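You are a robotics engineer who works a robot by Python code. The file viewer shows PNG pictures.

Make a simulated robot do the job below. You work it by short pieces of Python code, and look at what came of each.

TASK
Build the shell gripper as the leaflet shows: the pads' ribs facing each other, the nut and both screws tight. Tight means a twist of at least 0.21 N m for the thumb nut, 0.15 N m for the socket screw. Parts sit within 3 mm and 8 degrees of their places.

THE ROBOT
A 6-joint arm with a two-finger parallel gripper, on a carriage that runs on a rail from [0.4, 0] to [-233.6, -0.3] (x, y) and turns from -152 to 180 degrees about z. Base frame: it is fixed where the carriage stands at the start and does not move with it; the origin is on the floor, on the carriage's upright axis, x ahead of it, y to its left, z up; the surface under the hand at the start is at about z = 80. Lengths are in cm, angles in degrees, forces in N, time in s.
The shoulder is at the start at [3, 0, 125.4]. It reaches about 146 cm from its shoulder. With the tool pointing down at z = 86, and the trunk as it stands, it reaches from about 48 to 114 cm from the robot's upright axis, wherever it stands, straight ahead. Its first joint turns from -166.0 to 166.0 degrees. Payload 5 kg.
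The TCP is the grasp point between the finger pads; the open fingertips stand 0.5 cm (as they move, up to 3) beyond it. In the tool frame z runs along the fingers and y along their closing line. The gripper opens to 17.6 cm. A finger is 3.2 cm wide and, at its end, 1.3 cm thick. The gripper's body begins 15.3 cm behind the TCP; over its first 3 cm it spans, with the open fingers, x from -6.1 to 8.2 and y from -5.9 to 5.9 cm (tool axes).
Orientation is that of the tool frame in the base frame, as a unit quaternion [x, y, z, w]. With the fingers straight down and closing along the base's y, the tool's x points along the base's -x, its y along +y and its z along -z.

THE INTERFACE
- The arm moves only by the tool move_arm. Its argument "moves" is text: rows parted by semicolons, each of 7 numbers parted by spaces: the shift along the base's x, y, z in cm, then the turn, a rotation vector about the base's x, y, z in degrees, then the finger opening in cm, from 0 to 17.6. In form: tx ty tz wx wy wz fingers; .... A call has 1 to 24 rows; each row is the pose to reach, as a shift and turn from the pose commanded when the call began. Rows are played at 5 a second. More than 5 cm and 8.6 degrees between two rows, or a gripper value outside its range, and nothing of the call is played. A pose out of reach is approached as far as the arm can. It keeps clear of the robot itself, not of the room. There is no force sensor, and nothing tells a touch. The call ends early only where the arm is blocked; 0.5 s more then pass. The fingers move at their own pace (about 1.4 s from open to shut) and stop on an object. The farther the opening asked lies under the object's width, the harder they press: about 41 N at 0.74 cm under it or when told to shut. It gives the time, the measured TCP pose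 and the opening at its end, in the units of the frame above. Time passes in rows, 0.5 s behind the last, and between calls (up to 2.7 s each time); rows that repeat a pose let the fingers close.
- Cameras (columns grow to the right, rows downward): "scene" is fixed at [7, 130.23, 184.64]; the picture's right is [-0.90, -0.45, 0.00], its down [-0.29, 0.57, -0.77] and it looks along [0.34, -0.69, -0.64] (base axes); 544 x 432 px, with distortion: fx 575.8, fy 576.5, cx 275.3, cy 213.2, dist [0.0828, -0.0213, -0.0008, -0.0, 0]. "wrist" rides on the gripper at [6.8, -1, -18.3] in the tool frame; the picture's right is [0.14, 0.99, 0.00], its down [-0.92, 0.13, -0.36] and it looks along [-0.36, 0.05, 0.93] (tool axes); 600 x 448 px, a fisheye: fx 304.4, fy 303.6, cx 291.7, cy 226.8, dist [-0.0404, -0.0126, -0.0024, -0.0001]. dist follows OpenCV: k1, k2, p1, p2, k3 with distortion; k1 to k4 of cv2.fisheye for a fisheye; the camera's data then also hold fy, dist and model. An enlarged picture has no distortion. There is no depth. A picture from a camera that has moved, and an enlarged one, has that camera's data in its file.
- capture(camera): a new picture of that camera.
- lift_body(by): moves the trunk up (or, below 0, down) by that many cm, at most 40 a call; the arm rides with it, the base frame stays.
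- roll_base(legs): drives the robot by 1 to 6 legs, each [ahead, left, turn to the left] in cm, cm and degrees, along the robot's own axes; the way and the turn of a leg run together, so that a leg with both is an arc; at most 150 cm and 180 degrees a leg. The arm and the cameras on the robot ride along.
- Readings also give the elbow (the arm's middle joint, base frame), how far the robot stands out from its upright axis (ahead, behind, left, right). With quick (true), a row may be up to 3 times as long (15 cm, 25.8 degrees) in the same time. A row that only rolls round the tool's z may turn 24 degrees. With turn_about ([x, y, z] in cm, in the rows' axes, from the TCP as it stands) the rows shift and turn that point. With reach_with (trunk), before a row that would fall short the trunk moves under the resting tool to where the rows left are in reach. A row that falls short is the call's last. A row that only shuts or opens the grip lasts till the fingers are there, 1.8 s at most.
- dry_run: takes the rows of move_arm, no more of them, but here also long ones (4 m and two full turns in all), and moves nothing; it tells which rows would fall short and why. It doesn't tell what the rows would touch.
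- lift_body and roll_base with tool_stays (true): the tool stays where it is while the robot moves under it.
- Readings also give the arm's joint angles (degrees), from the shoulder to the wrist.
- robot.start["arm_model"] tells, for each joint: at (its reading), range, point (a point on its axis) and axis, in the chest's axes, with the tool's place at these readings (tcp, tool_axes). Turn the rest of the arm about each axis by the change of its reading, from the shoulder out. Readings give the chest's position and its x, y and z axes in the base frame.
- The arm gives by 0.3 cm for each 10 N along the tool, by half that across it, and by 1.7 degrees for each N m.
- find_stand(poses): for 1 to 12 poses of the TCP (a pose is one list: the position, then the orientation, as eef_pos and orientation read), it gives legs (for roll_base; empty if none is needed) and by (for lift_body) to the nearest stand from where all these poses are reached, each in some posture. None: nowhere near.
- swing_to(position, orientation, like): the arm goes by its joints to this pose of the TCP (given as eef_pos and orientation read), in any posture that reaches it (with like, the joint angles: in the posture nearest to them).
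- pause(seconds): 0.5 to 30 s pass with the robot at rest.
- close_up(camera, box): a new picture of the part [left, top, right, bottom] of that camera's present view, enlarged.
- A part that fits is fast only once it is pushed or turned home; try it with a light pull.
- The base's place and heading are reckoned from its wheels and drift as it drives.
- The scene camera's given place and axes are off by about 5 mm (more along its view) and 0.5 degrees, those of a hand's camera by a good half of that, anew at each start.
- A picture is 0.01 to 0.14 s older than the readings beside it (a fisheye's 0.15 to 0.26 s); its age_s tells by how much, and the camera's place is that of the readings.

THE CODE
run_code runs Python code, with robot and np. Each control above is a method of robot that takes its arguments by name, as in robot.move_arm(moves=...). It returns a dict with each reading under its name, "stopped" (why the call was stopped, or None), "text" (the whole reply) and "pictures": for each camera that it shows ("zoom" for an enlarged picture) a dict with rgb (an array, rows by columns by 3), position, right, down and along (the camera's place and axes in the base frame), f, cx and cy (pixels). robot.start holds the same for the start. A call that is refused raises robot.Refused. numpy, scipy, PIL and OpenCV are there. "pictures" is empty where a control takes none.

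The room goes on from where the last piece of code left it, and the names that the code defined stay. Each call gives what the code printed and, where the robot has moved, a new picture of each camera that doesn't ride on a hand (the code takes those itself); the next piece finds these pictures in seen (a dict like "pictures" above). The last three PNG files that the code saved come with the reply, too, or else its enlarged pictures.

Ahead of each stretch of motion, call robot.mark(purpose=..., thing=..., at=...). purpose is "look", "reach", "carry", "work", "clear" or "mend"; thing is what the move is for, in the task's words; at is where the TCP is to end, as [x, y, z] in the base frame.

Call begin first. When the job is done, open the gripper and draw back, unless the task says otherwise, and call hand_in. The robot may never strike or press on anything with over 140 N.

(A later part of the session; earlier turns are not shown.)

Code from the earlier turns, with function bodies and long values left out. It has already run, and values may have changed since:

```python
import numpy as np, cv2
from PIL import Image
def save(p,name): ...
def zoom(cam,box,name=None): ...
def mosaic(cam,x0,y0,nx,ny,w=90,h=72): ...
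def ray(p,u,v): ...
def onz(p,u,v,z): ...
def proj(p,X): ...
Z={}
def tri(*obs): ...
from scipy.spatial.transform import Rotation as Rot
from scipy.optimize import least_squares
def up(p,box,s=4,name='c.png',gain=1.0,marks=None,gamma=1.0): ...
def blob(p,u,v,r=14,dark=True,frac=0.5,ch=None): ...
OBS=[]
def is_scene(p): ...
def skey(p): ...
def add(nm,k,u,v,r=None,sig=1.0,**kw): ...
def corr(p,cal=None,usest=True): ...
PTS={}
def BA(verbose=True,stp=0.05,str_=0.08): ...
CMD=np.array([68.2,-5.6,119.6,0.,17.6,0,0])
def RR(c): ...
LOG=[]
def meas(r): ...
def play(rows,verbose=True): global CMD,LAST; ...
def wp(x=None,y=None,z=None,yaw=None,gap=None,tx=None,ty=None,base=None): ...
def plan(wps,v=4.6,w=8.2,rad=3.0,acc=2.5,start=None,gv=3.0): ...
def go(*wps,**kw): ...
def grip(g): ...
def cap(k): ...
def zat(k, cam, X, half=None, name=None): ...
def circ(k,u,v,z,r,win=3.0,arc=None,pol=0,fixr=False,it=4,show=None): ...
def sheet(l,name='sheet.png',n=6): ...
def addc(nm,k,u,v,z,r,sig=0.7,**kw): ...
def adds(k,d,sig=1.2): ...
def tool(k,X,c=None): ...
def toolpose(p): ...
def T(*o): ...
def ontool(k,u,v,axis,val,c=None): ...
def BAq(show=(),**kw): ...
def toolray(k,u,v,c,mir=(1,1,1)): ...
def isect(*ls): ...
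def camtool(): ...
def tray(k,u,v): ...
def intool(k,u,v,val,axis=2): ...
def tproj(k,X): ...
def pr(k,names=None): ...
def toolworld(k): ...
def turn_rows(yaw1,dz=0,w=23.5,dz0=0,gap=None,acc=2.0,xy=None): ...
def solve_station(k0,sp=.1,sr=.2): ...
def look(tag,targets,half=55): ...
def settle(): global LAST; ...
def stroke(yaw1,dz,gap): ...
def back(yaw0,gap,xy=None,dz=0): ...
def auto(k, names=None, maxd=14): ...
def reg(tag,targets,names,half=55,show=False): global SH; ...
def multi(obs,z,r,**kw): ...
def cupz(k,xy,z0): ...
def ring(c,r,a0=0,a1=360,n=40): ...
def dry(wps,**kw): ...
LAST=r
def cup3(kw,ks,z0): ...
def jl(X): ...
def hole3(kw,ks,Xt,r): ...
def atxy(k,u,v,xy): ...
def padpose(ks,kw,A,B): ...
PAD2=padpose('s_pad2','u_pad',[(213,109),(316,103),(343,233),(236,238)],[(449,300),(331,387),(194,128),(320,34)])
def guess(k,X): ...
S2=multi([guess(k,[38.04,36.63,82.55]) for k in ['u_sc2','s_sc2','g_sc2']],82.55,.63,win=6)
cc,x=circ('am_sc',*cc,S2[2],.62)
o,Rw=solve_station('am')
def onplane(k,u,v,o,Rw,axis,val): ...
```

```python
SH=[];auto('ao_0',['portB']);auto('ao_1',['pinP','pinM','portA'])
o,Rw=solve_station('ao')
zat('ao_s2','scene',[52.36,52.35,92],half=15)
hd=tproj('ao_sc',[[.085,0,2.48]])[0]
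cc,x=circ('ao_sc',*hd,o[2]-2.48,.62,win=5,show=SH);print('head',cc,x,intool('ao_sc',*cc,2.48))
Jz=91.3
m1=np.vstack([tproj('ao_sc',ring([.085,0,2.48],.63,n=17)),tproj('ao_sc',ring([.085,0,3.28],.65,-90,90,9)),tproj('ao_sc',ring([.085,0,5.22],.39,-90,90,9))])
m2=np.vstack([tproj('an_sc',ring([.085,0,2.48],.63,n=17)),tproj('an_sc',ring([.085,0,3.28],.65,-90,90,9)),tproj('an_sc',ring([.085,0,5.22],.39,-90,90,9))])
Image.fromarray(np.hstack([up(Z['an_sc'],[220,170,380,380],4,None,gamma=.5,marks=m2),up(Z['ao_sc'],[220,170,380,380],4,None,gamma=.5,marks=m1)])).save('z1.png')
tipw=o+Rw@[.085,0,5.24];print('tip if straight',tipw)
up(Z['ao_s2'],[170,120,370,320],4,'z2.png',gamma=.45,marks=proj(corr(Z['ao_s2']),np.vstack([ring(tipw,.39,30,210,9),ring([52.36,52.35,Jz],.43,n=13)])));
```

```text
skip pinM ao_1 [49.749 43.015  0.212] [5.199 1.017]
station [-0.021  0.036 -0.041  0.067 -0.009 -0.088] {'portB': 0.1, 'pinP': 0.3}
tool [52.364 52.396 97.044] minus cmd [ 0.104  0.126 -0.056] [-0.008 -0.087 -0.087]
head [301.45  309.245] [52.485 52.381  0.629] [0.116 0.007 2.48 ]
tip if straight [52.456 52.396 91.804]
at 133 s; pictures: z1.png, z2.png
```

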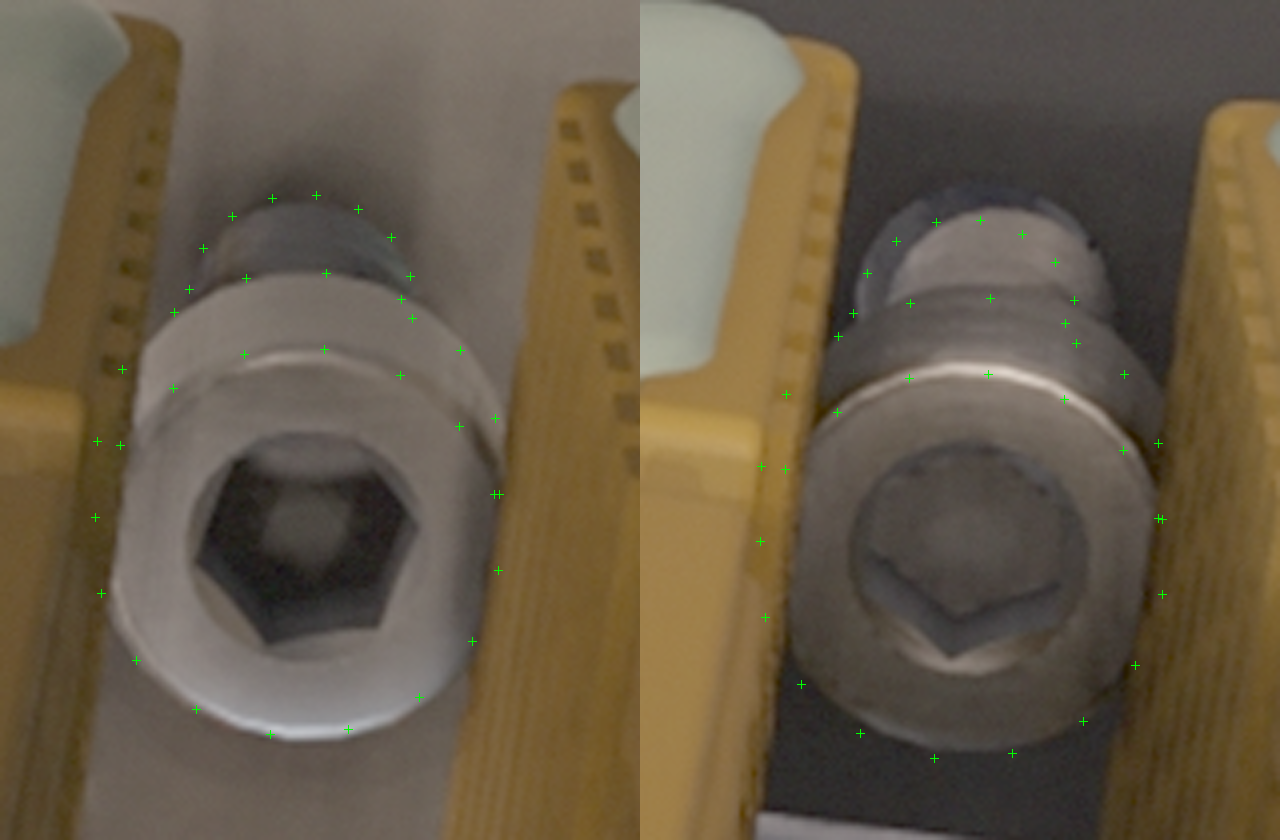

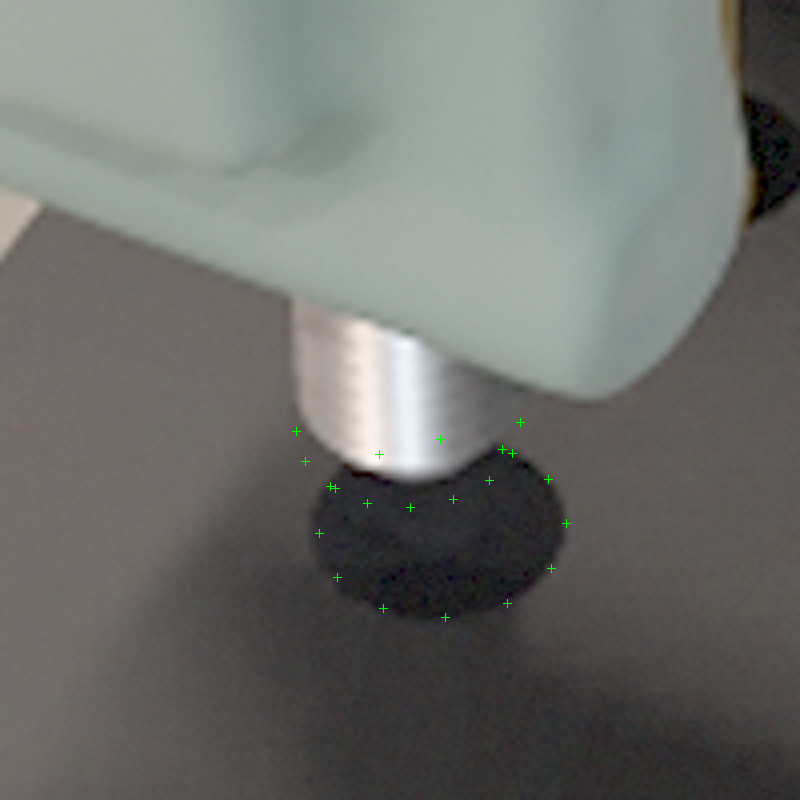

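```python
go(wp(52.13,52.31,96.85),wp(52.13,52.31,96.2),wp(52.145,52.24,95.0),v=0.5,rad=.2);settle()
zat('ap_sc','wrist',CMD[:3]+[0,0,-3.5],half=50);zat('ap_s','scene',[52.36,52.35,93.5],half=36,name='z3.png')
look('ap',[[47,51.6,87.8],[52.35,43,89.3]]);import os;os.remove('look.png')
SH=[];auto('ap_0',['portB']);auto('ap_1',['pinP','pinM','portA']);o,Rw=solve_station('ap')
m1=np.vstack([tproj('ap_sc',ring([.085,0,2.48],.63,n=17)),tproj('ap_sc',ring([.085,0,3.28],.65,-90,90,9)),proj(corr(Z['ap_sc']),ring([52.37,52.35,Jz],.43,-90,90,9))])
up(Z['ap_sc'],[200,150,400,400],4,'z1.png',gamma=.5,marks=m1);
```

```text
t 134.9 cmd [ 52.145  52.24   95.    180.      0.5  ] dpos [0.075 0.02  0.2  ] drot [-0.229 -0.115  0.   ] gap 1.15 j7 -132.3 stop None
settled t 135.4 dpos [0.075 0.01  0.2  ] drot [-0.115 -0.115  0.   ] gap 1.15 j [-46.8, 50.0, 0.0, 111.6, -0.6, 18.3, -132.5]
ap_0 1599 {'holeB': (300.1, 31.6), 'portB': (297.7, 301.3), 'cB2': (528.5, 194.5), 'pBi': (432.7, 65.3), 'pBo': (164.3, 30.6), 'qB1': (371.8, 389.8), 'qB2': (199.9, 370.1)}
ap_1 1378 {'portA': (561.0, 577.9), 'cA3': (513.0, 459.6), 'cA4': (592.0, 238.7), 'cB1': (12.5, 160.6), 'pinM': (228.2, 432.5), 'pinP': (300.6, 166.6), 'stud': (293.1, 331.6)}
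skip pinM ap_1 [49.823 43.117  0.212] [ 1.237 -3.107]
station [-0.032  0.013  0.038  0.014  0.082 -0.031] {'portB': 0.1, 'pinP': 0.1}
tool [52.217 52.377 95.097] minus cmd [0.072 0.137 0.097] [-0.21  -0.163 -0.076]
at 135 s; pictures: scene, z3.png, z1.png
```

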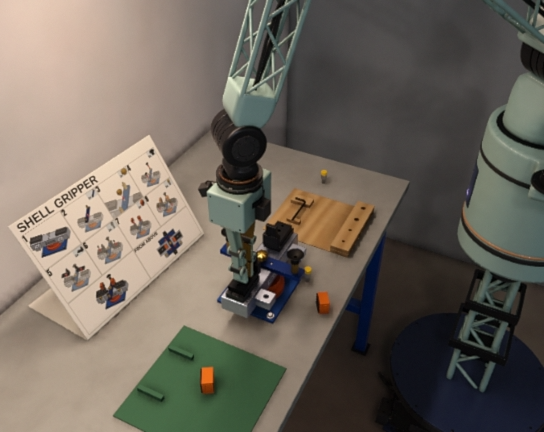

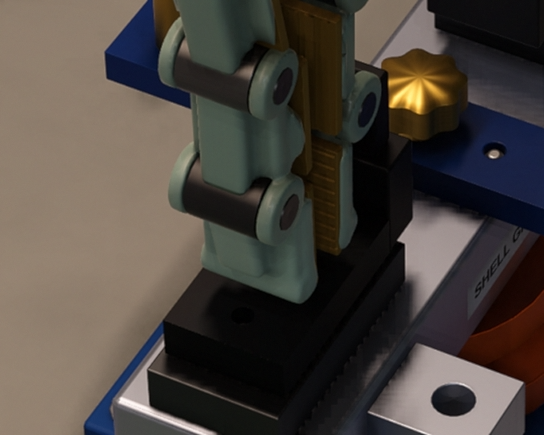

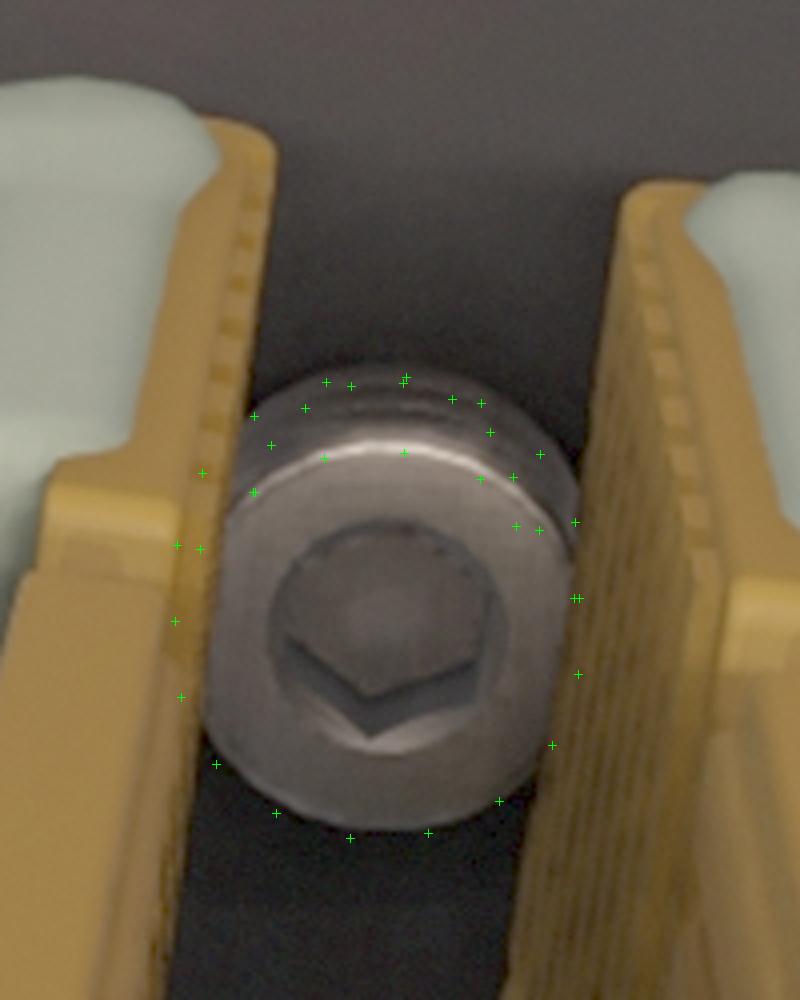

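```python
def play(rows,verbose=True):
    global CMD,LAST
    rows=[np.array(q,float) for q in rows]
    nb=int(np.ceil(len(rows)/24)); per=int(np.ceil(len(rows)/nb))
    for i in range(0,len(rows),per):
        ch=rows[i:i+per];t=[]
        for q in ch:
            w=(RR(q)*RR(CMD).inv()).as_rotvec(degrees=True);a=np.linalg.norm(w)
            if a>1e-6: w=min([w/a*(a+360*k) for k in (-1,0,1)],key=lambda v:np.linalg.norm(v-[0,0,q[3]-CMD[3]]))
            t.append(' '.join('%.4f'%a for a in [*(q[:3]-CMD[:3]),*w,q[4]]))
        r=robot.move_arm(moves='; '.join(t));CMD=ch[-1].copy();LAST=r
        dp,e=meas(r);LOG.append((CMD.copy(),r))
        if verbose: print('t',r['time'],'cmd',CMD,'dpos',dp,'drot',e,'gap',r['finger_gap'],'j7',r['joint angles'][-1],'stop',r['stopped'])
        if r['stopped']: print(r['text']);raise RuntimeError('stopped')
    return r
def hpose(Hc,yaw,tilt,gap,h):
    c=np.array([0,0,0,yaw,gap,tilt,0.]);c[:3]=np.array(Hc)-RR(c).apply(h);return c
def hcur(h): return CMD[:3]+RR(CMD).apply(h)
def yaws(y0,y1,w=23.5,first=()):
    out=[];y=y0;s=np.sign(y1-y0)
    for d in first: y+=s*d;out.append(y)
    if first:
        rem=abs(y1-y);n=int(np.ceil((rem-8)/w));st=min(w,(rem-8)/n);out+=[y+s*st*(i+1) for i in range(n)]+[y1]
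        return out
    c=np.zeros(7);c[3]=y0;d=c.copy();d[3]=y1
    return [q[3] for q in plan([d],w=w,acc=2.0,start=c)]
h=np.array([.115,0.01,2.48]);H0=hcur(h);HB=np.array([52.30,52.23])
ys=yaws(180,-122,first=(4,8));rows=[]
for i,y in enumerate(ys):
    f=(180-y)/302;a=min(1,(i+1)/2)
    rows.append(hpose([*(H0[:2]+(HB-H0[:2])*a),H0[2]-0.05*a-0.1*f],y,-2.5*a,0.5,h))
print(np.round(ys))
robot.mark(purpose='work',thing='first socket screw: turn it in',at=[52.3,52.35,94.7])
play(rows);settle()
zat('aq_sc','wrist',CMD[:3]+[0,0,-3.5],half=50);zat('aq_s','scene',[52.36,52.35,93.5],half=36,name='z3.png')
look('aq',[[47,51.6,87.8],[52.35,43,89.3]]);
m1=np.vstack([tproj('aq_sc',ring([.115,0,2.48],.63,n=17))])
up(Z['aq_sc'],[100,100,500,500],2,'z1.png',gamma=.5,marks=m1);
```

```text
[ 176.  168.  144.  121.   98.   74.   50.   27.    4.  -20.  -44.  -67.
  -90. -114. -122.]
t 139.7 cmd [  52.231   52.246   94.852 -122.       0.5     -2.5      0.   ] dpos [-0.001  0.034  0.238] drot [0.441 0.172 0.15 ] gap 1.12 j7 172.6 stop None
settled t 140.2 dpos [-0.001  0.044  0.228] drot [0.441 0.172 0.15 ] gap 1.16 j [-47.3, 50.6, 0.0, 110.2, -3.8, 21.0, 172.8]
aq_0 1554 {'holeB': (577.8, 181.3), 'portB': (306.8, 302.7), 'cB2': (556.1, 439.1), 'pBo': (521.0, 78.9), 'qB1': (270.3, 409.6), 'qB2': (182.1, 260.9)}
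aq_1 1514 {'cA3': (277.9, 534.7), 'cA4': (487.4, 461.5), 'cB1': (293.2, 7.0), 'cB2': (59.3, 102.4), 'pinM': (154.1, 322.2), 'pinP': (414.8, 223.4), 'qA2': (86.5, 593.6), 'stud': (293.8, 322.6)}
at 140 s; pictures: scene, z3.png, look.png, z1.png
```

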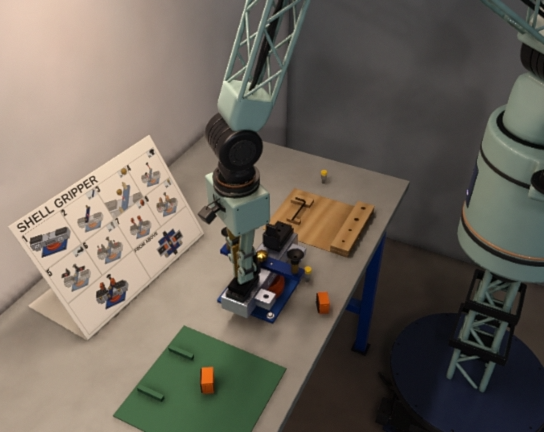

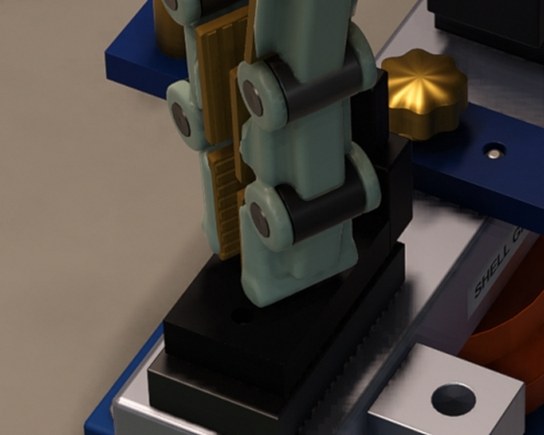

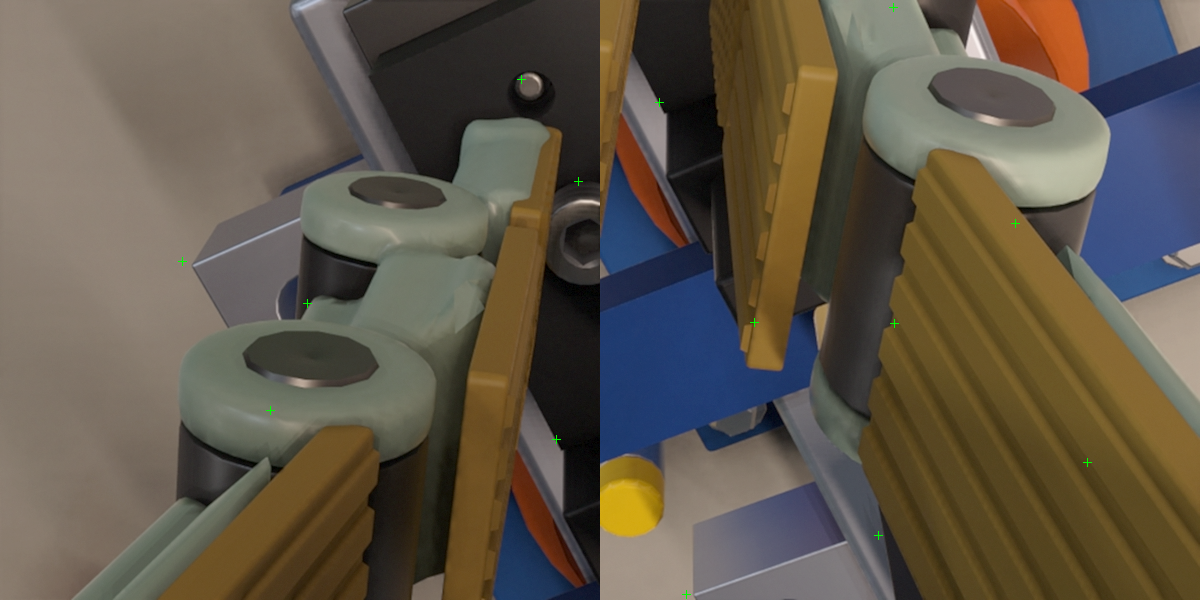

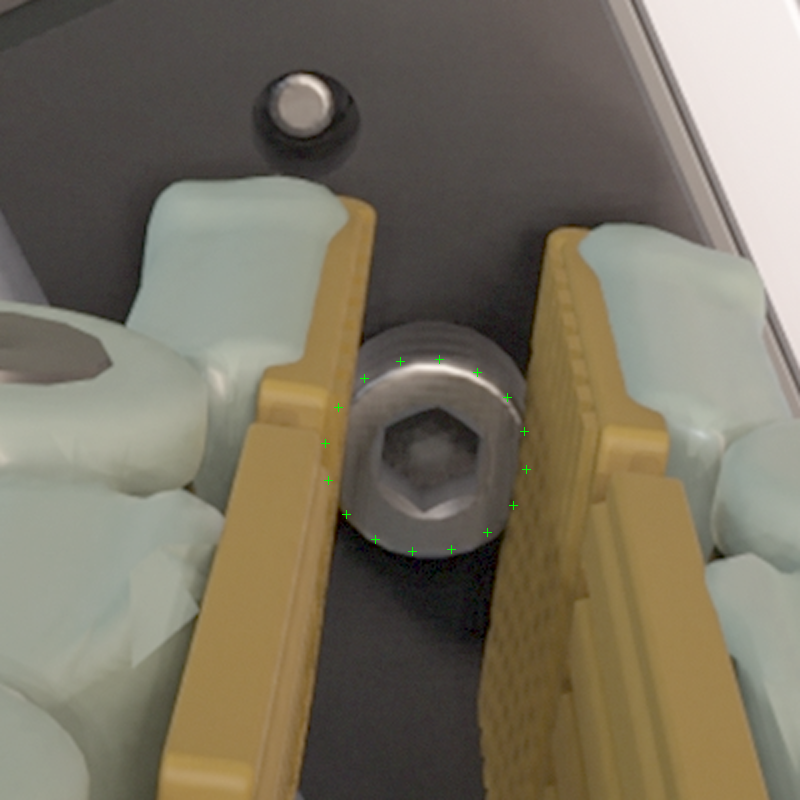

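```python
def headinfo(k,zt=2.55):
    o,Rw=toolworld(k);hd=tproj(k,[[0.05,0,zt]])[0]
    cc,x=circ(k,*hd,o[2]-zt,.62,win=12,fixr=True,it=2);cc,x=circ(k,*cc,o[2]-zt,.62,win=3,show=SH)
    print('head px',cc,'r',round(x[2],3),'in tool',intool(k,*cc,zt));return cc
SH=[];cc=headinfo('aq_sc');pc,x=circ('aq_sc',250.5,152,90.74,.2,win=2.5,pol=-1,show=SH);print('pin',pc,np.linalg.norm(pc-cc))
h0=np.array([0,0,2.6])
def rewind(Hxy,ztop,y0,tilt,gap=1.9,lift=1.7):
    Hs=hcur(h0);t0=CMD[5];ys=yaws(CMD[3],y0);rows=[wp(gap=gap)]
    for i,y in enumerate(ys):
        a=min(1,(i+1)/3);b=min(1,(i+1)/6)
        rows.append(hpose([*(Hs[:2]+(np.array(Hxy)-Hs[:2])*b),Hs[2]+(ztop+lift-Hs[2])*a],y,t0,gap,h0))
    for f in (.35,.8,1): rows.append(hpose([*Hxy,ztop+lift*(1-f)],y0,t0+(tilt-t0)*min(1,f*2),gap,h0))
    return play(rows)
rewind(HB,92.54,180,-3.5);settle()
zat('ar_sc','wrist',CMD[:3]+[0,0,-3.5],half=50,name='z1.png');zat('ar_s','scene',[52.36,52.35,93.5],half=36,name='z3.png')
look('ar',[[47,51.6,87.8],[52.35,43,89.3]]);os.remove('look.png')
SH=[];auto('ar_0',['portB']);auto('ar_1',['pinP','portA']);o,Rw=solve_station('ar');cc=headinfo('ar_sc');print(atxy('ar_sc',*cc,(52.37,52.35)))
```

```text
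head px [314.117 332.474] r 0.622 in tool [0.033 0.021 2.55 ]
pin [250.366 152.532] 190.90056433348184
Traceback (most recent call last):
  File "code82", line 15, in <module>
    rewind(HB,92.54,180,-3.5);settle()
    ~~~~~~^^^^^^^^^^^^^^^^^^^
  File "code82", line 14, in rewind
    return play(rows)
  File "code81", line 12, in play
    r=robot.move_arm(moves='; '.join(t));CMD=ch[-1].copy();LAST=r
Refused: row 3 steps farther than a row can; nothing moved
at 140 s; pictures: scene
```

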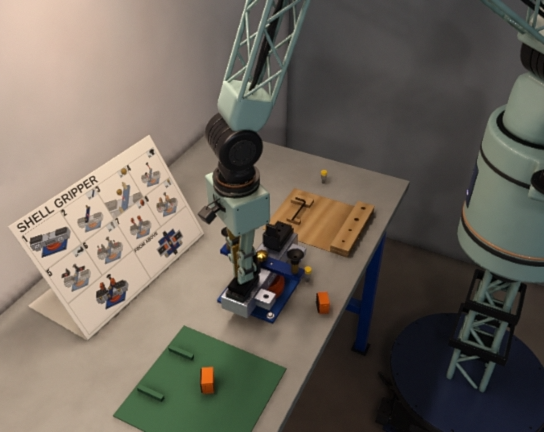

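```python
def rewind(Hxy,ztop,y0,tilt,gap=1.9,lift=1.7):
    Hs=hcur(h0);t0=CMD[5];ys=yaws(CMD[3],y0,first=(4,8.3));rows=[wp(gap=gap)]
    for i,y in enumerate(ys):
        a=min(1,(i+1)/2)
        rows.append(hpose([*(Hs[:2]+(np.array(Hxy)-Hs[:2])*a),Hs[2]+(ztop+lift-Hs[2])*a],y,t0,gap,h0))
    for f in (.35,.8,1): rows.append(hpose([*Hxy,ztop+lift*(1-f)],y0,t0+(tilt-t0)*min(1,f*2),gap,h0))
    return play(rows)
rewind(HB,92.54,180,-3.5);settle()
zat('ar_sc','wrist',CMD[:3]+[0,0,-3.5],half=50,name='z1.png');zat('ar_s','scene',[52.36,52.35,93.5],half=36,name='z3.png')
look('ar',[[47,51.6,87.8],[52.35,43,89.3]]);os.remove('look.png')
SH=[];auto('ar_0',['portB']);auto('ar_1',['pinP','portA']);o,Rw=solve_station('ar');cc=headinfo('ar_sc');print(atxy('ar_sc',*cc,(52.37,52.35)))
```

```text
t 145.4 cmd [ 52.3    52.389  95.135 180.      1.9    -3.5     0.   ] dpos [-0.08  -0.009 -0.085] drot [ 0.063 -0.107  0.232] gap 1.82 j7 -126.7 stop None
settled t 145.9 dpos [-0.07   0.001 -0.075] drot [ 0.063 -0.111  0.118] gap 1.82 j [-47.8, 50.7, 0.0, 109.5, -6.1, 22.4, -126.6]
ar_0 1599 {'holeB': (308.1, 32.0), 'portB': (300.3, 298.4), 'cB2': (533.7, 189.9), 'pBi': (442.2, 64.5), 'pBo': (174.9, 33.3), 'qB1': (374.1, 384.3), 'qB2': (202.8, 368.7)}
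ar_1 1392 {'portA': (541.2, 568.3), 'cA3': (500.3, 455.3), 'cA4': (576.4, 239.0), 'cB1': (16.0, 167.8), 'pinM': (225.3, 433.7), 'pinP': (296.3, 170.8), 'stud': (292.1, 334.3)}
station [-0.034 -0.003 -0.043  0.067  0.001 -0.02 ] {'portB': 0.0, 'portA': 0.1, 'pinP': 0.2}
tool [52.318 52.448 95.076] minus cmd [ 0.018  0.059 -0.059] [0.201 0.001 0.111]
head px [307.944 319.287] r 0.635 in tool [ 0.033 -0.051  2.55 ]
[52.37  52.35  92.587]
at 146 s; pictures: scene, z1.png, z3.png
```

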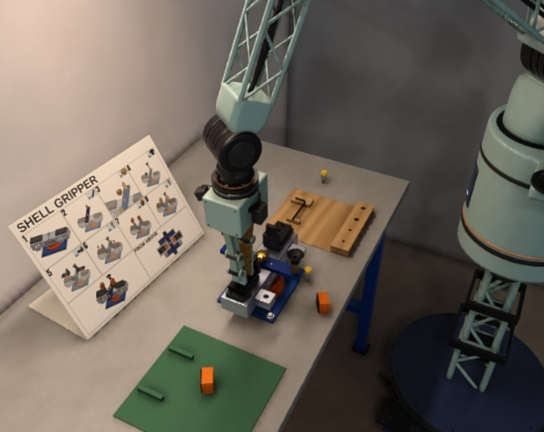

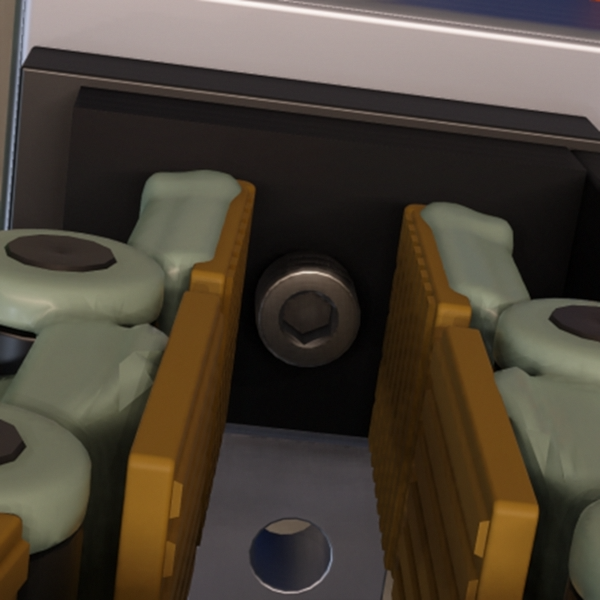

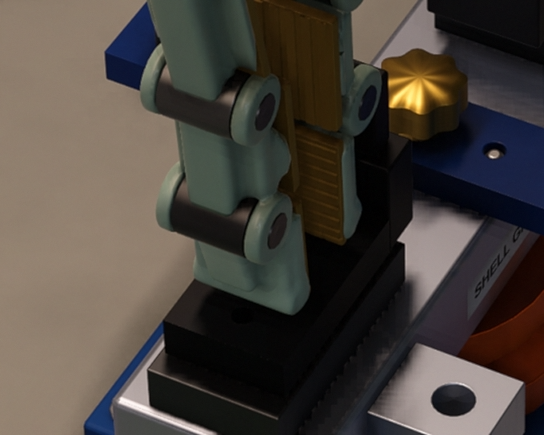

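```python
def sstroke(y1,dz,press=0.0,gap=0.5):
    Hs=hcur(h0);y0=CMD[3];t0=CMD[5];rows=[wp(gap=gap)]
    for i,y in enumerate(yaws(y0,y1)):
        rows.append(hpose([Hs[0],Hs[1],Hs[2]+dz*(y-y0)/(y1-y0)-press*min(1,(i+1)/2)],y,t0,gap,h0))
    return play(rows)
HX=[]
def check(tag,pin=None):
    zat(tag,'wrist',CMD[:3]+[0,0,-3.5],half=50);cc=headinfo(tag)
    u,v=int(cc[0]),int(cc[1]);im=up(Z[tag],[u-70,v-70,u+70,v+70],3,None,gamma=.5);cv2.putText(im,tag,(4,18),0,.6,(255,255,0));HX.append(im)
    if pin:
        c=proj(corr(Z[tag]),PTS[pin])[0];pc,x=circ(tag,*c,90.74,.2,win=12,pol=-1,fixr=True,it=2);pc,x=circ(tag,*pc,90.74,.2,win=2.5,pol=-1,show=SH)
        # place the camera by the pin, then read the head's height
        p=corr(Z[tag]);d=onz(p,*pc,PTS[pin][2])-PTS[pin];ax=PTS['hole'+pin[1]][:2]+d[:2]
        print('pin offset',d,'head',atxy(tag,*cc,ax)[2])
    return cc
SH=[]
p=corr(Z['aq_sc']);d=onz(p,250.4,152.5,90.742)-PTS['pBo'];print('after stroke 1',atxy('aq_sc',314.1,332.5,PTS['holeB'][:2]+d[:2]))
im=up(Z['ar_sc'],[238,249,378,389],3,None,gamma=.5);HX.append(im)
sstroke(-120,-0.105,press=.05);settle();check('as1','pBo');sheet(HX,'z1.png',n=4);zat('as_s','scene',[52.36,52.35,93.5],half=36,name='z3.png');
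```

```text
after stroke 1 [52.389 52.204 92.461]
t 150.6 cmd [  52.3     52.389   94.98  -120.       0.5     -3.5      0.   ] dpos [ 0.05   0.061 -0.03 ] drot [ 0.443  0.484 -0.013] gap 1.15 j7 171.7 stop None
settled t 151.1 dpos [ 0.05   0.061 -0.03 ] drot [0.342 0.431 0.145] gap 1.15 j [-47.6, 50.8, 0.0, 109.3, -4.8, 22.6, 171.9]
head px [300.738 326.759] r 0.638 in tool [0.027 0.01  2.55 ]
pin offset [0.002 0.038 0.   ] head 92.3065244176775
at 151 s; pictures: scene, z1.png, z3.png
```

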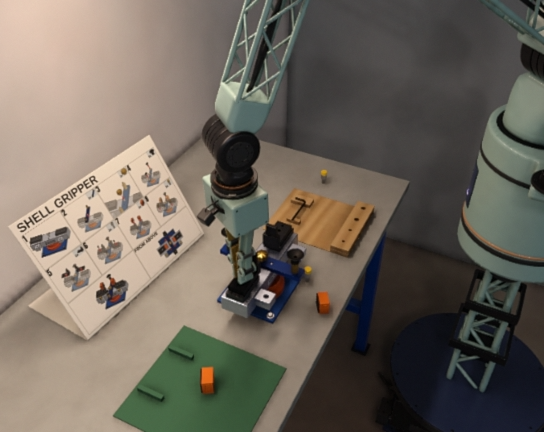

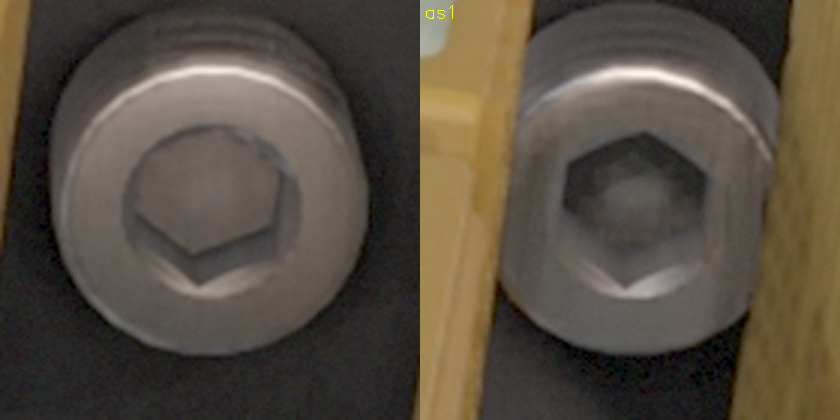

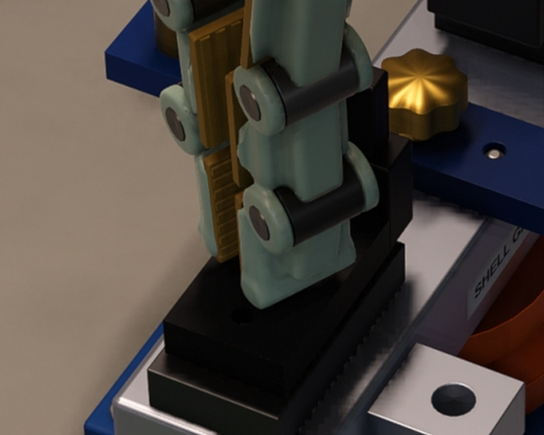

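```python
zt=92.43
for i in (2,3):
    rewind(HB,zt,180,-3.8)
    sstroke(-120,-0.105);settle();check(f'as{i}','pBo');zt-=0.105
    if meas(LAST)[1][2]>0.45: break
sheet(HX,'z1.png',n=4);zat('as_s','scene',[52.36,52.35,93.5],half=36,name='z3.png');
```

```text
t 156.3 cmd [ 52.3    52.402  95.024 180.      1.9    -3.8     0.   ] dpos [ 0.07   0.098 -0.024] drot [-0.328 -0.004 -0.115] gap 1.91 j7 -125.5 stop None
t 160.7 cmd [  52.3     52.402   94.919 -120.       0.5     -3.8      0.   ] dpos [-0.04  -0.092 -0.079] drot [0.328 0.521 0.298] gap 1.15 j7 171.7 stop None
settled t 161.2 dpos [-0.04  -0.092 -0.079] drot [0.372 0.68  0.391] gap 1.15 j [-47.6, 51.0, 0.0, 108.9, -4.8, 23.1, 171.6]
head px [306.328 341.002] r 0.636 in tool [-0.002  0.009  2.55 ]
pin offset [-0.018 -0.148  0.   ] head 92.21627444155959
t 166.3 cmd [ 52.3    52.402  94.919 180.      1.9    -3.8     0.   ] dpos [ 0.19   0.088 -0.059] drot [-0.213  0.     0.   ] gap 1.87 j7 -125.9 stop None
t 170.7 cmd [  52.3     52.402   94.814 -120.       0.5     -3.8      0.   ] dpos [ 0.     0.038 -0.004] drot [0.328 0.512 0.042] gap 1.16 j7 172.6 stop None
settled t 171.2 dpos [ 0.     0.038 -0.004] drot [0.171 0.554 0.04 ] gap 1.16 j [-47.7, 51.1, 0.0, 108.9, -5.4, 23.1, 172.7]
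head px [311.491 344.412] r 0.617 in tool [-0.049  0.004  2.55 ]
pin offset [ 0.041 -0.218  0.   ] head 92.1133911932612
at 171 s; pictures: scene, z1.png, z3.png
```

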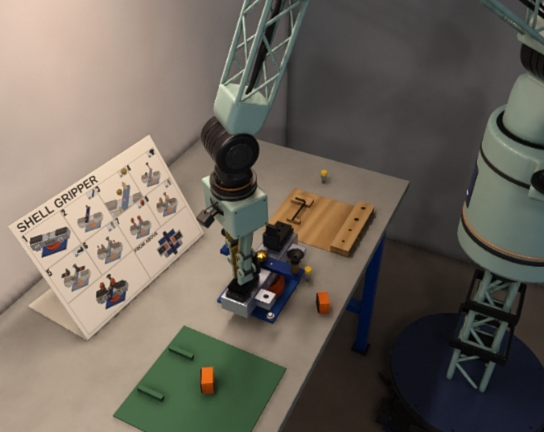

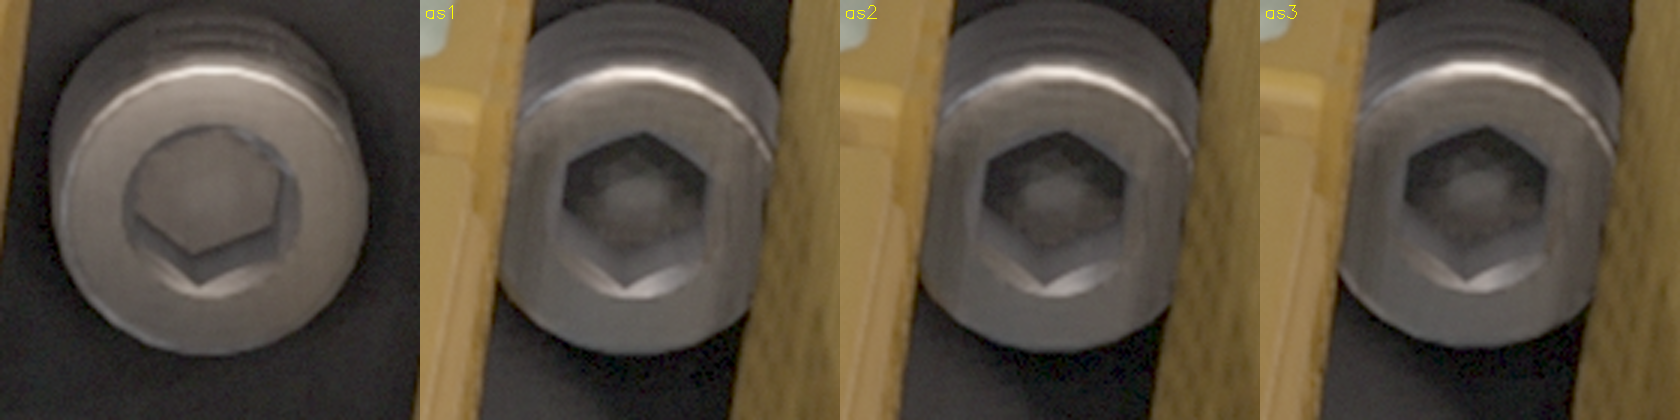

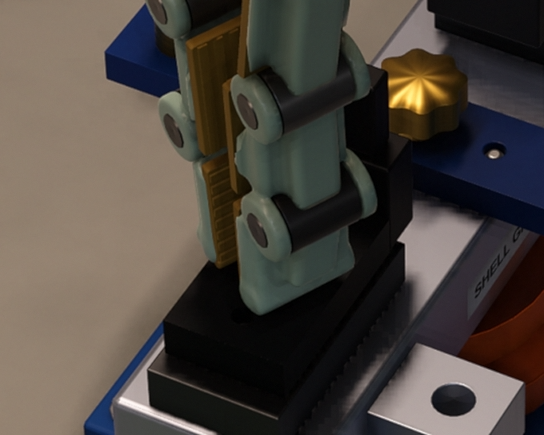

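```python
rewind(HB,92.2,180,-3.8)
sstroke(120,-0.02);settle();check('at1');zat('at_s','scene',[52.36,52.35,92.5],half=18)
c=proj(corr(Z['at_s']),[52.37,52.35,92.15])[0];cc,x=circ('at_s',*c,92.15,.62,win=10,fixr=True,it=2,arc=(60,180));print(atxy('at_s',*cc,(52.37,52.35)))
up(Z['at_s'],[170,120,370,340],4,'z2.png',gamma=.5,marks=proj(corr(Z['at_s']),np.vstack([ring([52.37,52.35,92.1],.63,n=13),ring([52.37,52.35,91.3],.65,60,180,5)])));sheet(HX[-2:],'z1.png',n=4)
```

```text
t 176.3 cmd [ 52.3    52.402  94.794 180.      1.9    -3.8     0.   ] dpos [0.05  0.078 0.016] drot [-0.213  0.115 -0.004] gap 1.87 j7 -125.9 stop None
t 178.2 cmd [ 52.3    52.402  94.774 120.      0.5    -3.8     0.   ] dpos [-0.01   0.058  0.006] drot [0.177 0.375 0.085] gap 1.16 j7 -67.1 stop None
settled t 178.7 dpos [-0.01   0.058  0.006] drot [ 0.133  0.526 -0.076] gap 1.16 j [-47.7, 51.1, 0.0, 109.0, -5.2, 22.9, -67.4]
head px [313.298 316.839] r 0.633 in tool [-0.     0.021  2.55 ]
[52.377 52.354 92.118]
at 179 s; pictures: scene, z2.png, z1.png
```

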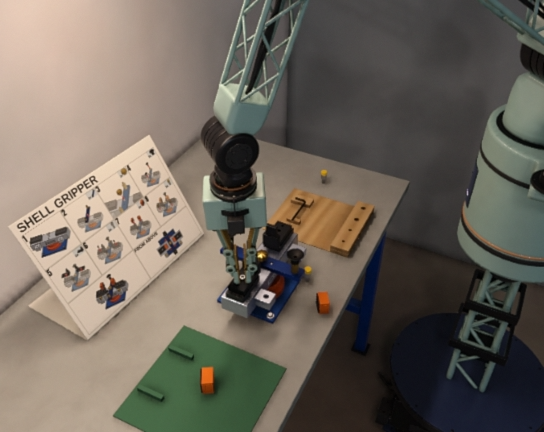

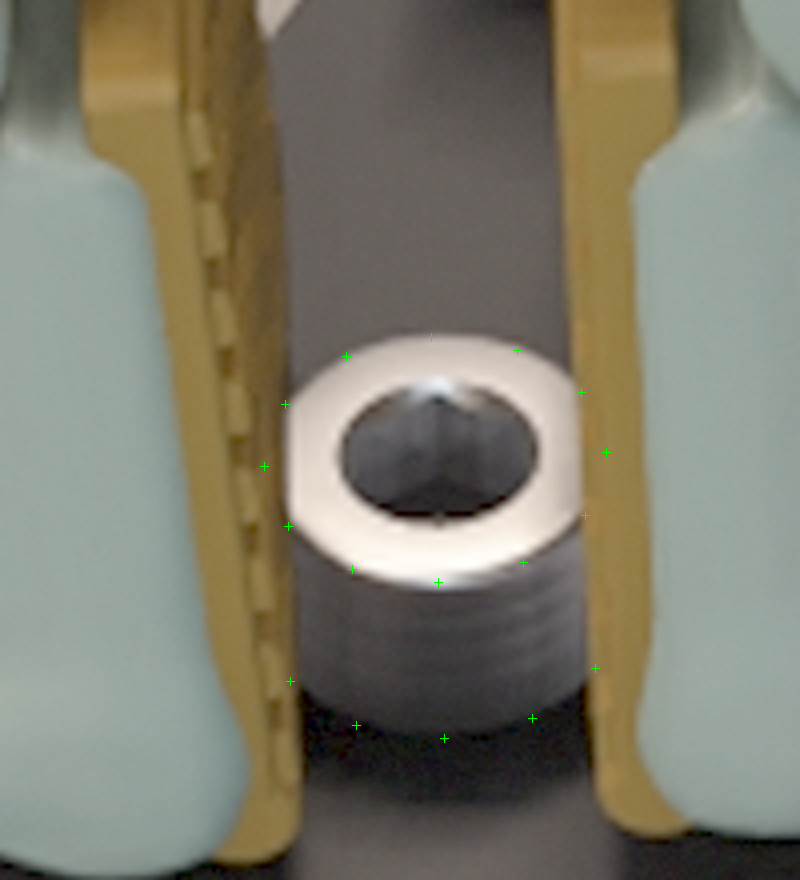

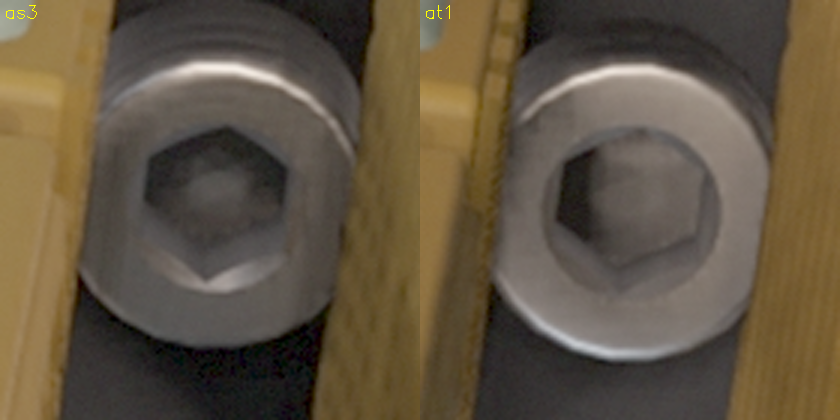

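```python
def sturn(y1,dz=0,w=23.5):
    Hs=hcur(h0);y0=CMD[3];t0=CMD[5]
    return play([hpose([Hs[0],Hs[1],Hs[2]+dz*(y-y0)/(y1-y0)],y,t0,CMD[4],h0) for y in yaws(y0,y1,w=w)])
sturn(20,-0.03,w=18);settle();check('at2');sheet(HX[-3:],'z1.png',n=4);zat('at_s','scene',[52.36,52.35,93.5],half=36,name='z3.png');
```

```text
t 180.6 cmd [52.3   52.402 94.744 20.     0.5   -3.8    0.   ] dpos [-0.01   0.058  0.016] drot [-0.25  -0.127  0.173] gap 1.16 j7 34.5 stop None
settled t 181.1 dpos [-0.01   0.058  0.016] drot [-0.044  0.026  0.168] gap 1.16 j [-48.0, 51.1, 0.0, 109.0, -6.7, 22.9, 34.0]
head px [281.812 322.813] r 0.602 in tool [-0.006  0.01   2.55 ]
at 181 s; pictures: scene, z1.png, z3.png
```

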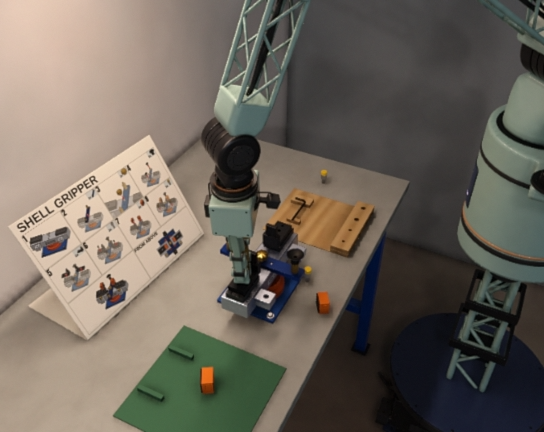

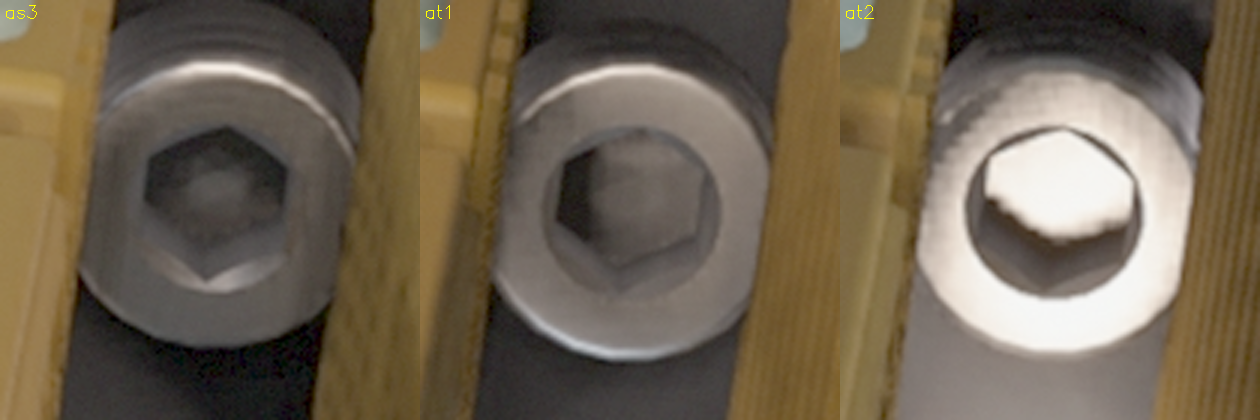

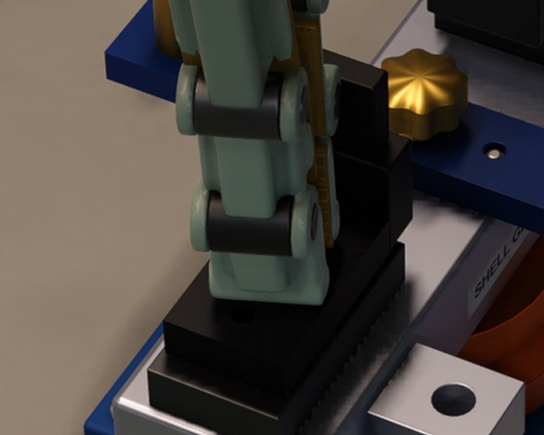

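```python
sturn(-65,-0.02,w=18);settle();check('at3');sheet(HX[-3:],'z1.png',n=4);zat('at_s3','scene',[52.36,52.35,92.5],half=18,name='z3.png')
c=proj(corr(Z['at_s3']),[52.37,52.35,92.1])[0];cc,x=circ('at_s3',*c,92.1,.62,win=6,fixr=True,it=2,arc=(60,180));print(atxy('at_s3',*cc,(52.37,52.35)))
```

```text
t 182.8 cmd [ 52.3    52.402  94.724 -65.      0.5    -3.8     0.   ] dpos [ 0.02   0.048 -0.024] drot [0.865 0.516 0.146] gap 1.16 j7 116.7 stop None
settled t 183.3 dpos [ 0.     0.058 -0.024] drot [0.461 0.095 0.16 ] gap 1.16 j [-47.8, 51.1, 0.0, 109.3, -5.8, 22.4, 118.1]
head px [300.835 346.689] r 0.601 in tool [0.002 0.016 2.55 ]
[52.384 52.358 92.059]
at 183 s; pictures: scene, z1.png, z3.png
```

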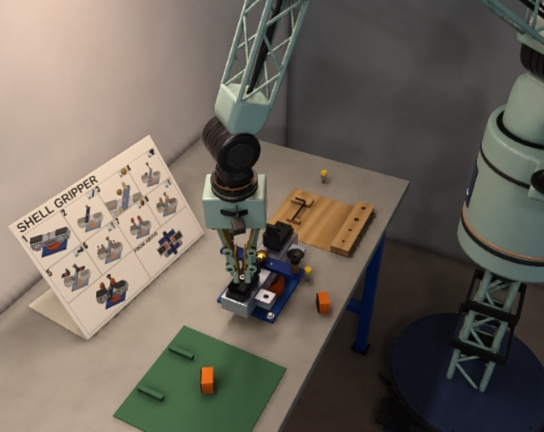

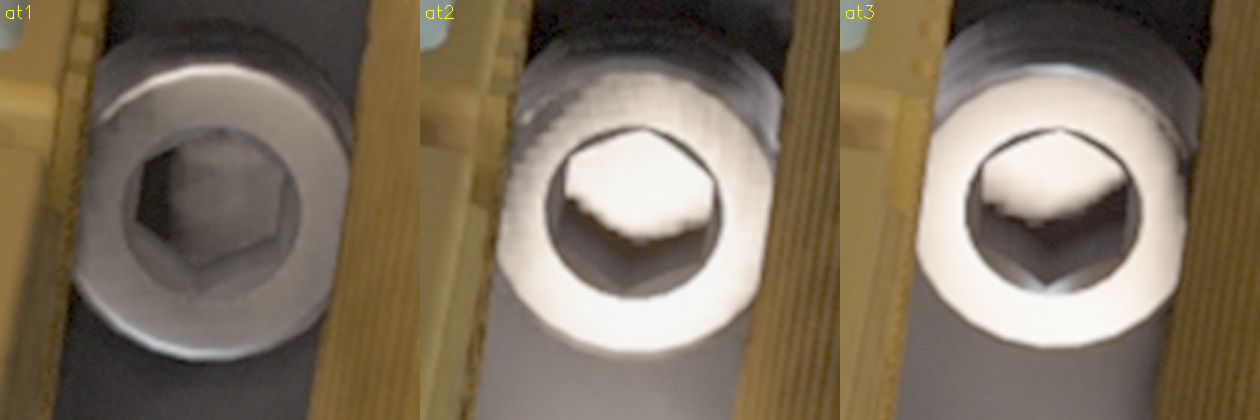

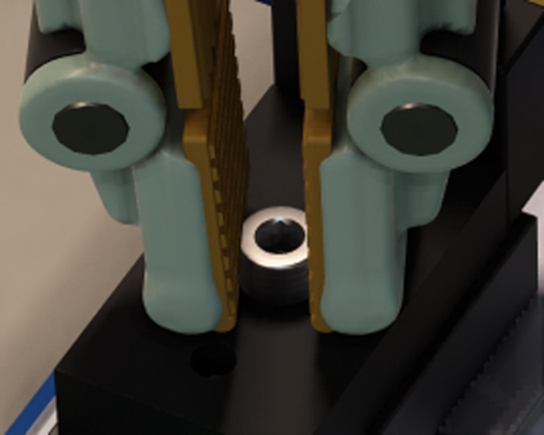

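```python
sturn(-120,-0.01,w=14);settle();check('at4','pBo');sheet([HX[3]]+HX[-2:],'z1.png',n=4)
```

```text
t 184.8 cmd [  52.3     52.402   94.714 -120.       0.5     -3.8      0.   ] dpos [ 0.01   0.088 -0.004] drot [0.189 0.31  0.404] gap 1.32 j7 172.7 stop None
settled t 185.3 dpos [ 0.01   0.088 -0.004] drot [0.345 0.26  0.149] gap 1.32 j [-47.8, 51.1, 0.0, 109.0, -5.9, 22.8, 173.1]
head px [313.062 356.776] r 0.617 in tool [-0.047  0.02   2.55 ]
pin offset [0.023 0.046 0.   ] head 92.96627687485717
at 185 s; pictures: scene, z1.png
```

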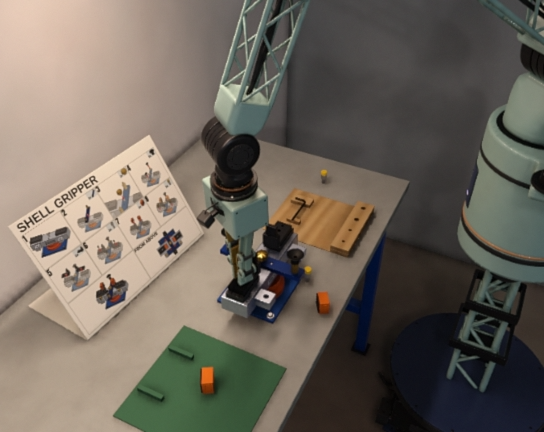

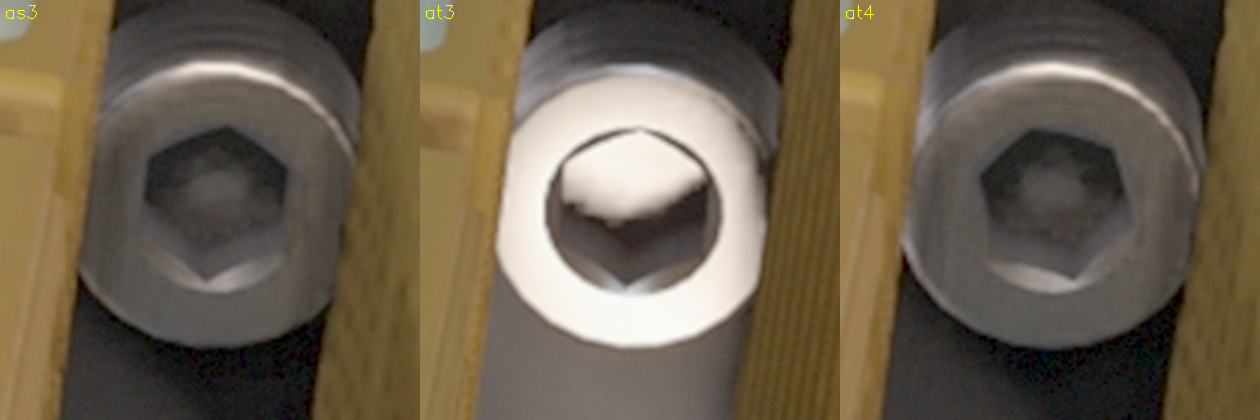

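```python
BOX=[[150,20,270,140],[270,20,390,140],[390,60,510,180],[60,90,180,210],[230,100,350,200],[420,170,540,290],[40,170,160,290]]
def snap(tag):
    cap(tag)
    for i,b in enumerate(BOX): Z[f'{tag}#{i}']=zoom('wrist',b)
def zmap(p,u,v):
    X=onz(p,u,v,89.5)
    if abs(X[0]-52.36)<3.3 and abs(X[1]-43.1)<13.5: return X
    return onz(p,u,v,80.5)
def motion(a,b):
    # 6-dof motion of the camera between two snaps, from tracked corners of the scene
    rec=[]
    for i in range(len(BOX)):
        A,B=Z[f'{a}#{i}'],Z[f'{b}#{i}'];ga,gb=[cv2.GaussianBlur((255*(cv2.cvtColor(q['rgb'],cv2.COLOR_RGB2GRAY)/255.)**.6).astype(np.uint8),(0,0),1.2) for q in (A,B)]
        P=cv2.goodFeaturesToTrack(ga,40,.08,14,blockSize=7)
        if P is None: continue
        Q,st_,er=cv2.calcOpticalFlowPyrLK(ga,gb,P,None,winSize=(25,25),maxLevel=4)
        P2,_,_=cv2.calcOpticalFlowPyrLK(gb,ga,Q,None,winSize=(25,25),maxLevel=4)
        pa=corr(A)
        for p_,q_,p2,s_ in zip(P[:,0],Q[:,0],P2[:,0],st_[:,0]):
            if not s_ or np.linalg.norm(p_-p2)>.2 or min(*q_,*(600-q_))<15: continue
            uv=proj(corr(Z[a]),pa['position']+20*ray(pa,*p_))[0]
            if (uv[1]>172 and 160<uv[0]<420) or uv[1]>235 or np.hypot(uv[0]-292,uv[1]-227)>300: continue
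            rec.append((i,zmap(pa,*p_),q_))
    pa=corr(Z[a]);Ra=np.stack([pa['right'],pa['down'],pa['along']],1);o0,_=toolworld(a)
    X=np.array([r[1] for r in rec]);Qs=np.array([r[2] for r in rec]);F=np.array([[Z[f'{b}#{r[0]}'][k] for k in('f','cx','cy')] for r in rec])
    def res(e):
        Re=Rot.from_rotvec(np.radians(e[3:])).as_matrix();c=(X-(o0+e[:3]+Re@(pa['position']-o0)))@(Re@Ra)
        return (F[:,:1]*c[:,:2]/c[:,2:]+F[:,1:]-Qs).ravel()
    s=least_squares(res,np.zeros(6),loss='cauchy',f_scale=.5)
    sd=np.sqrt(np.diag(np.linalg.inv(s.jac.T@s.jac)))*.4
    print(a,'->',b,'n',len(rec),'shift',s.x[:3],'turn',s.x[3:],'sd yaw',round(sd[5],3),'median res',round(float(np.median(np.abs(s.fun))),2));return s.x
snap('m1');save(Z['m1'],'z1.png')
grip(1.9);settle();snap('m2');motion('m1','m2');
for f in os.listdir('.'):
    if f.endswith('_zoom.png'): os.remove(f)
```

```text
t 185.8 cmd [  52.3     52.402   94.714 -120.       1.9     -3.8      0.   ] dpos [ 0.     0.088 -0.014] drot [0.345 0.26  0.149] gap 1.91 j7 173.2 stop None
settled t 186.3 dpos [ 0.     0.088 -0.004] drot [0.345 0.26  0.149] gap 1.91 j [-47.8, 51.1, 0.0, 109.0, -5.9, 22.8, 173.2]
m1 -> m2 n 102 shift [-0.006  0.002 -0.001] turn [ 0.001 -0.011 -0.055] sd yaw 0.005 median res 0.23
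at 186 s; pictures: scene, z1.png
```

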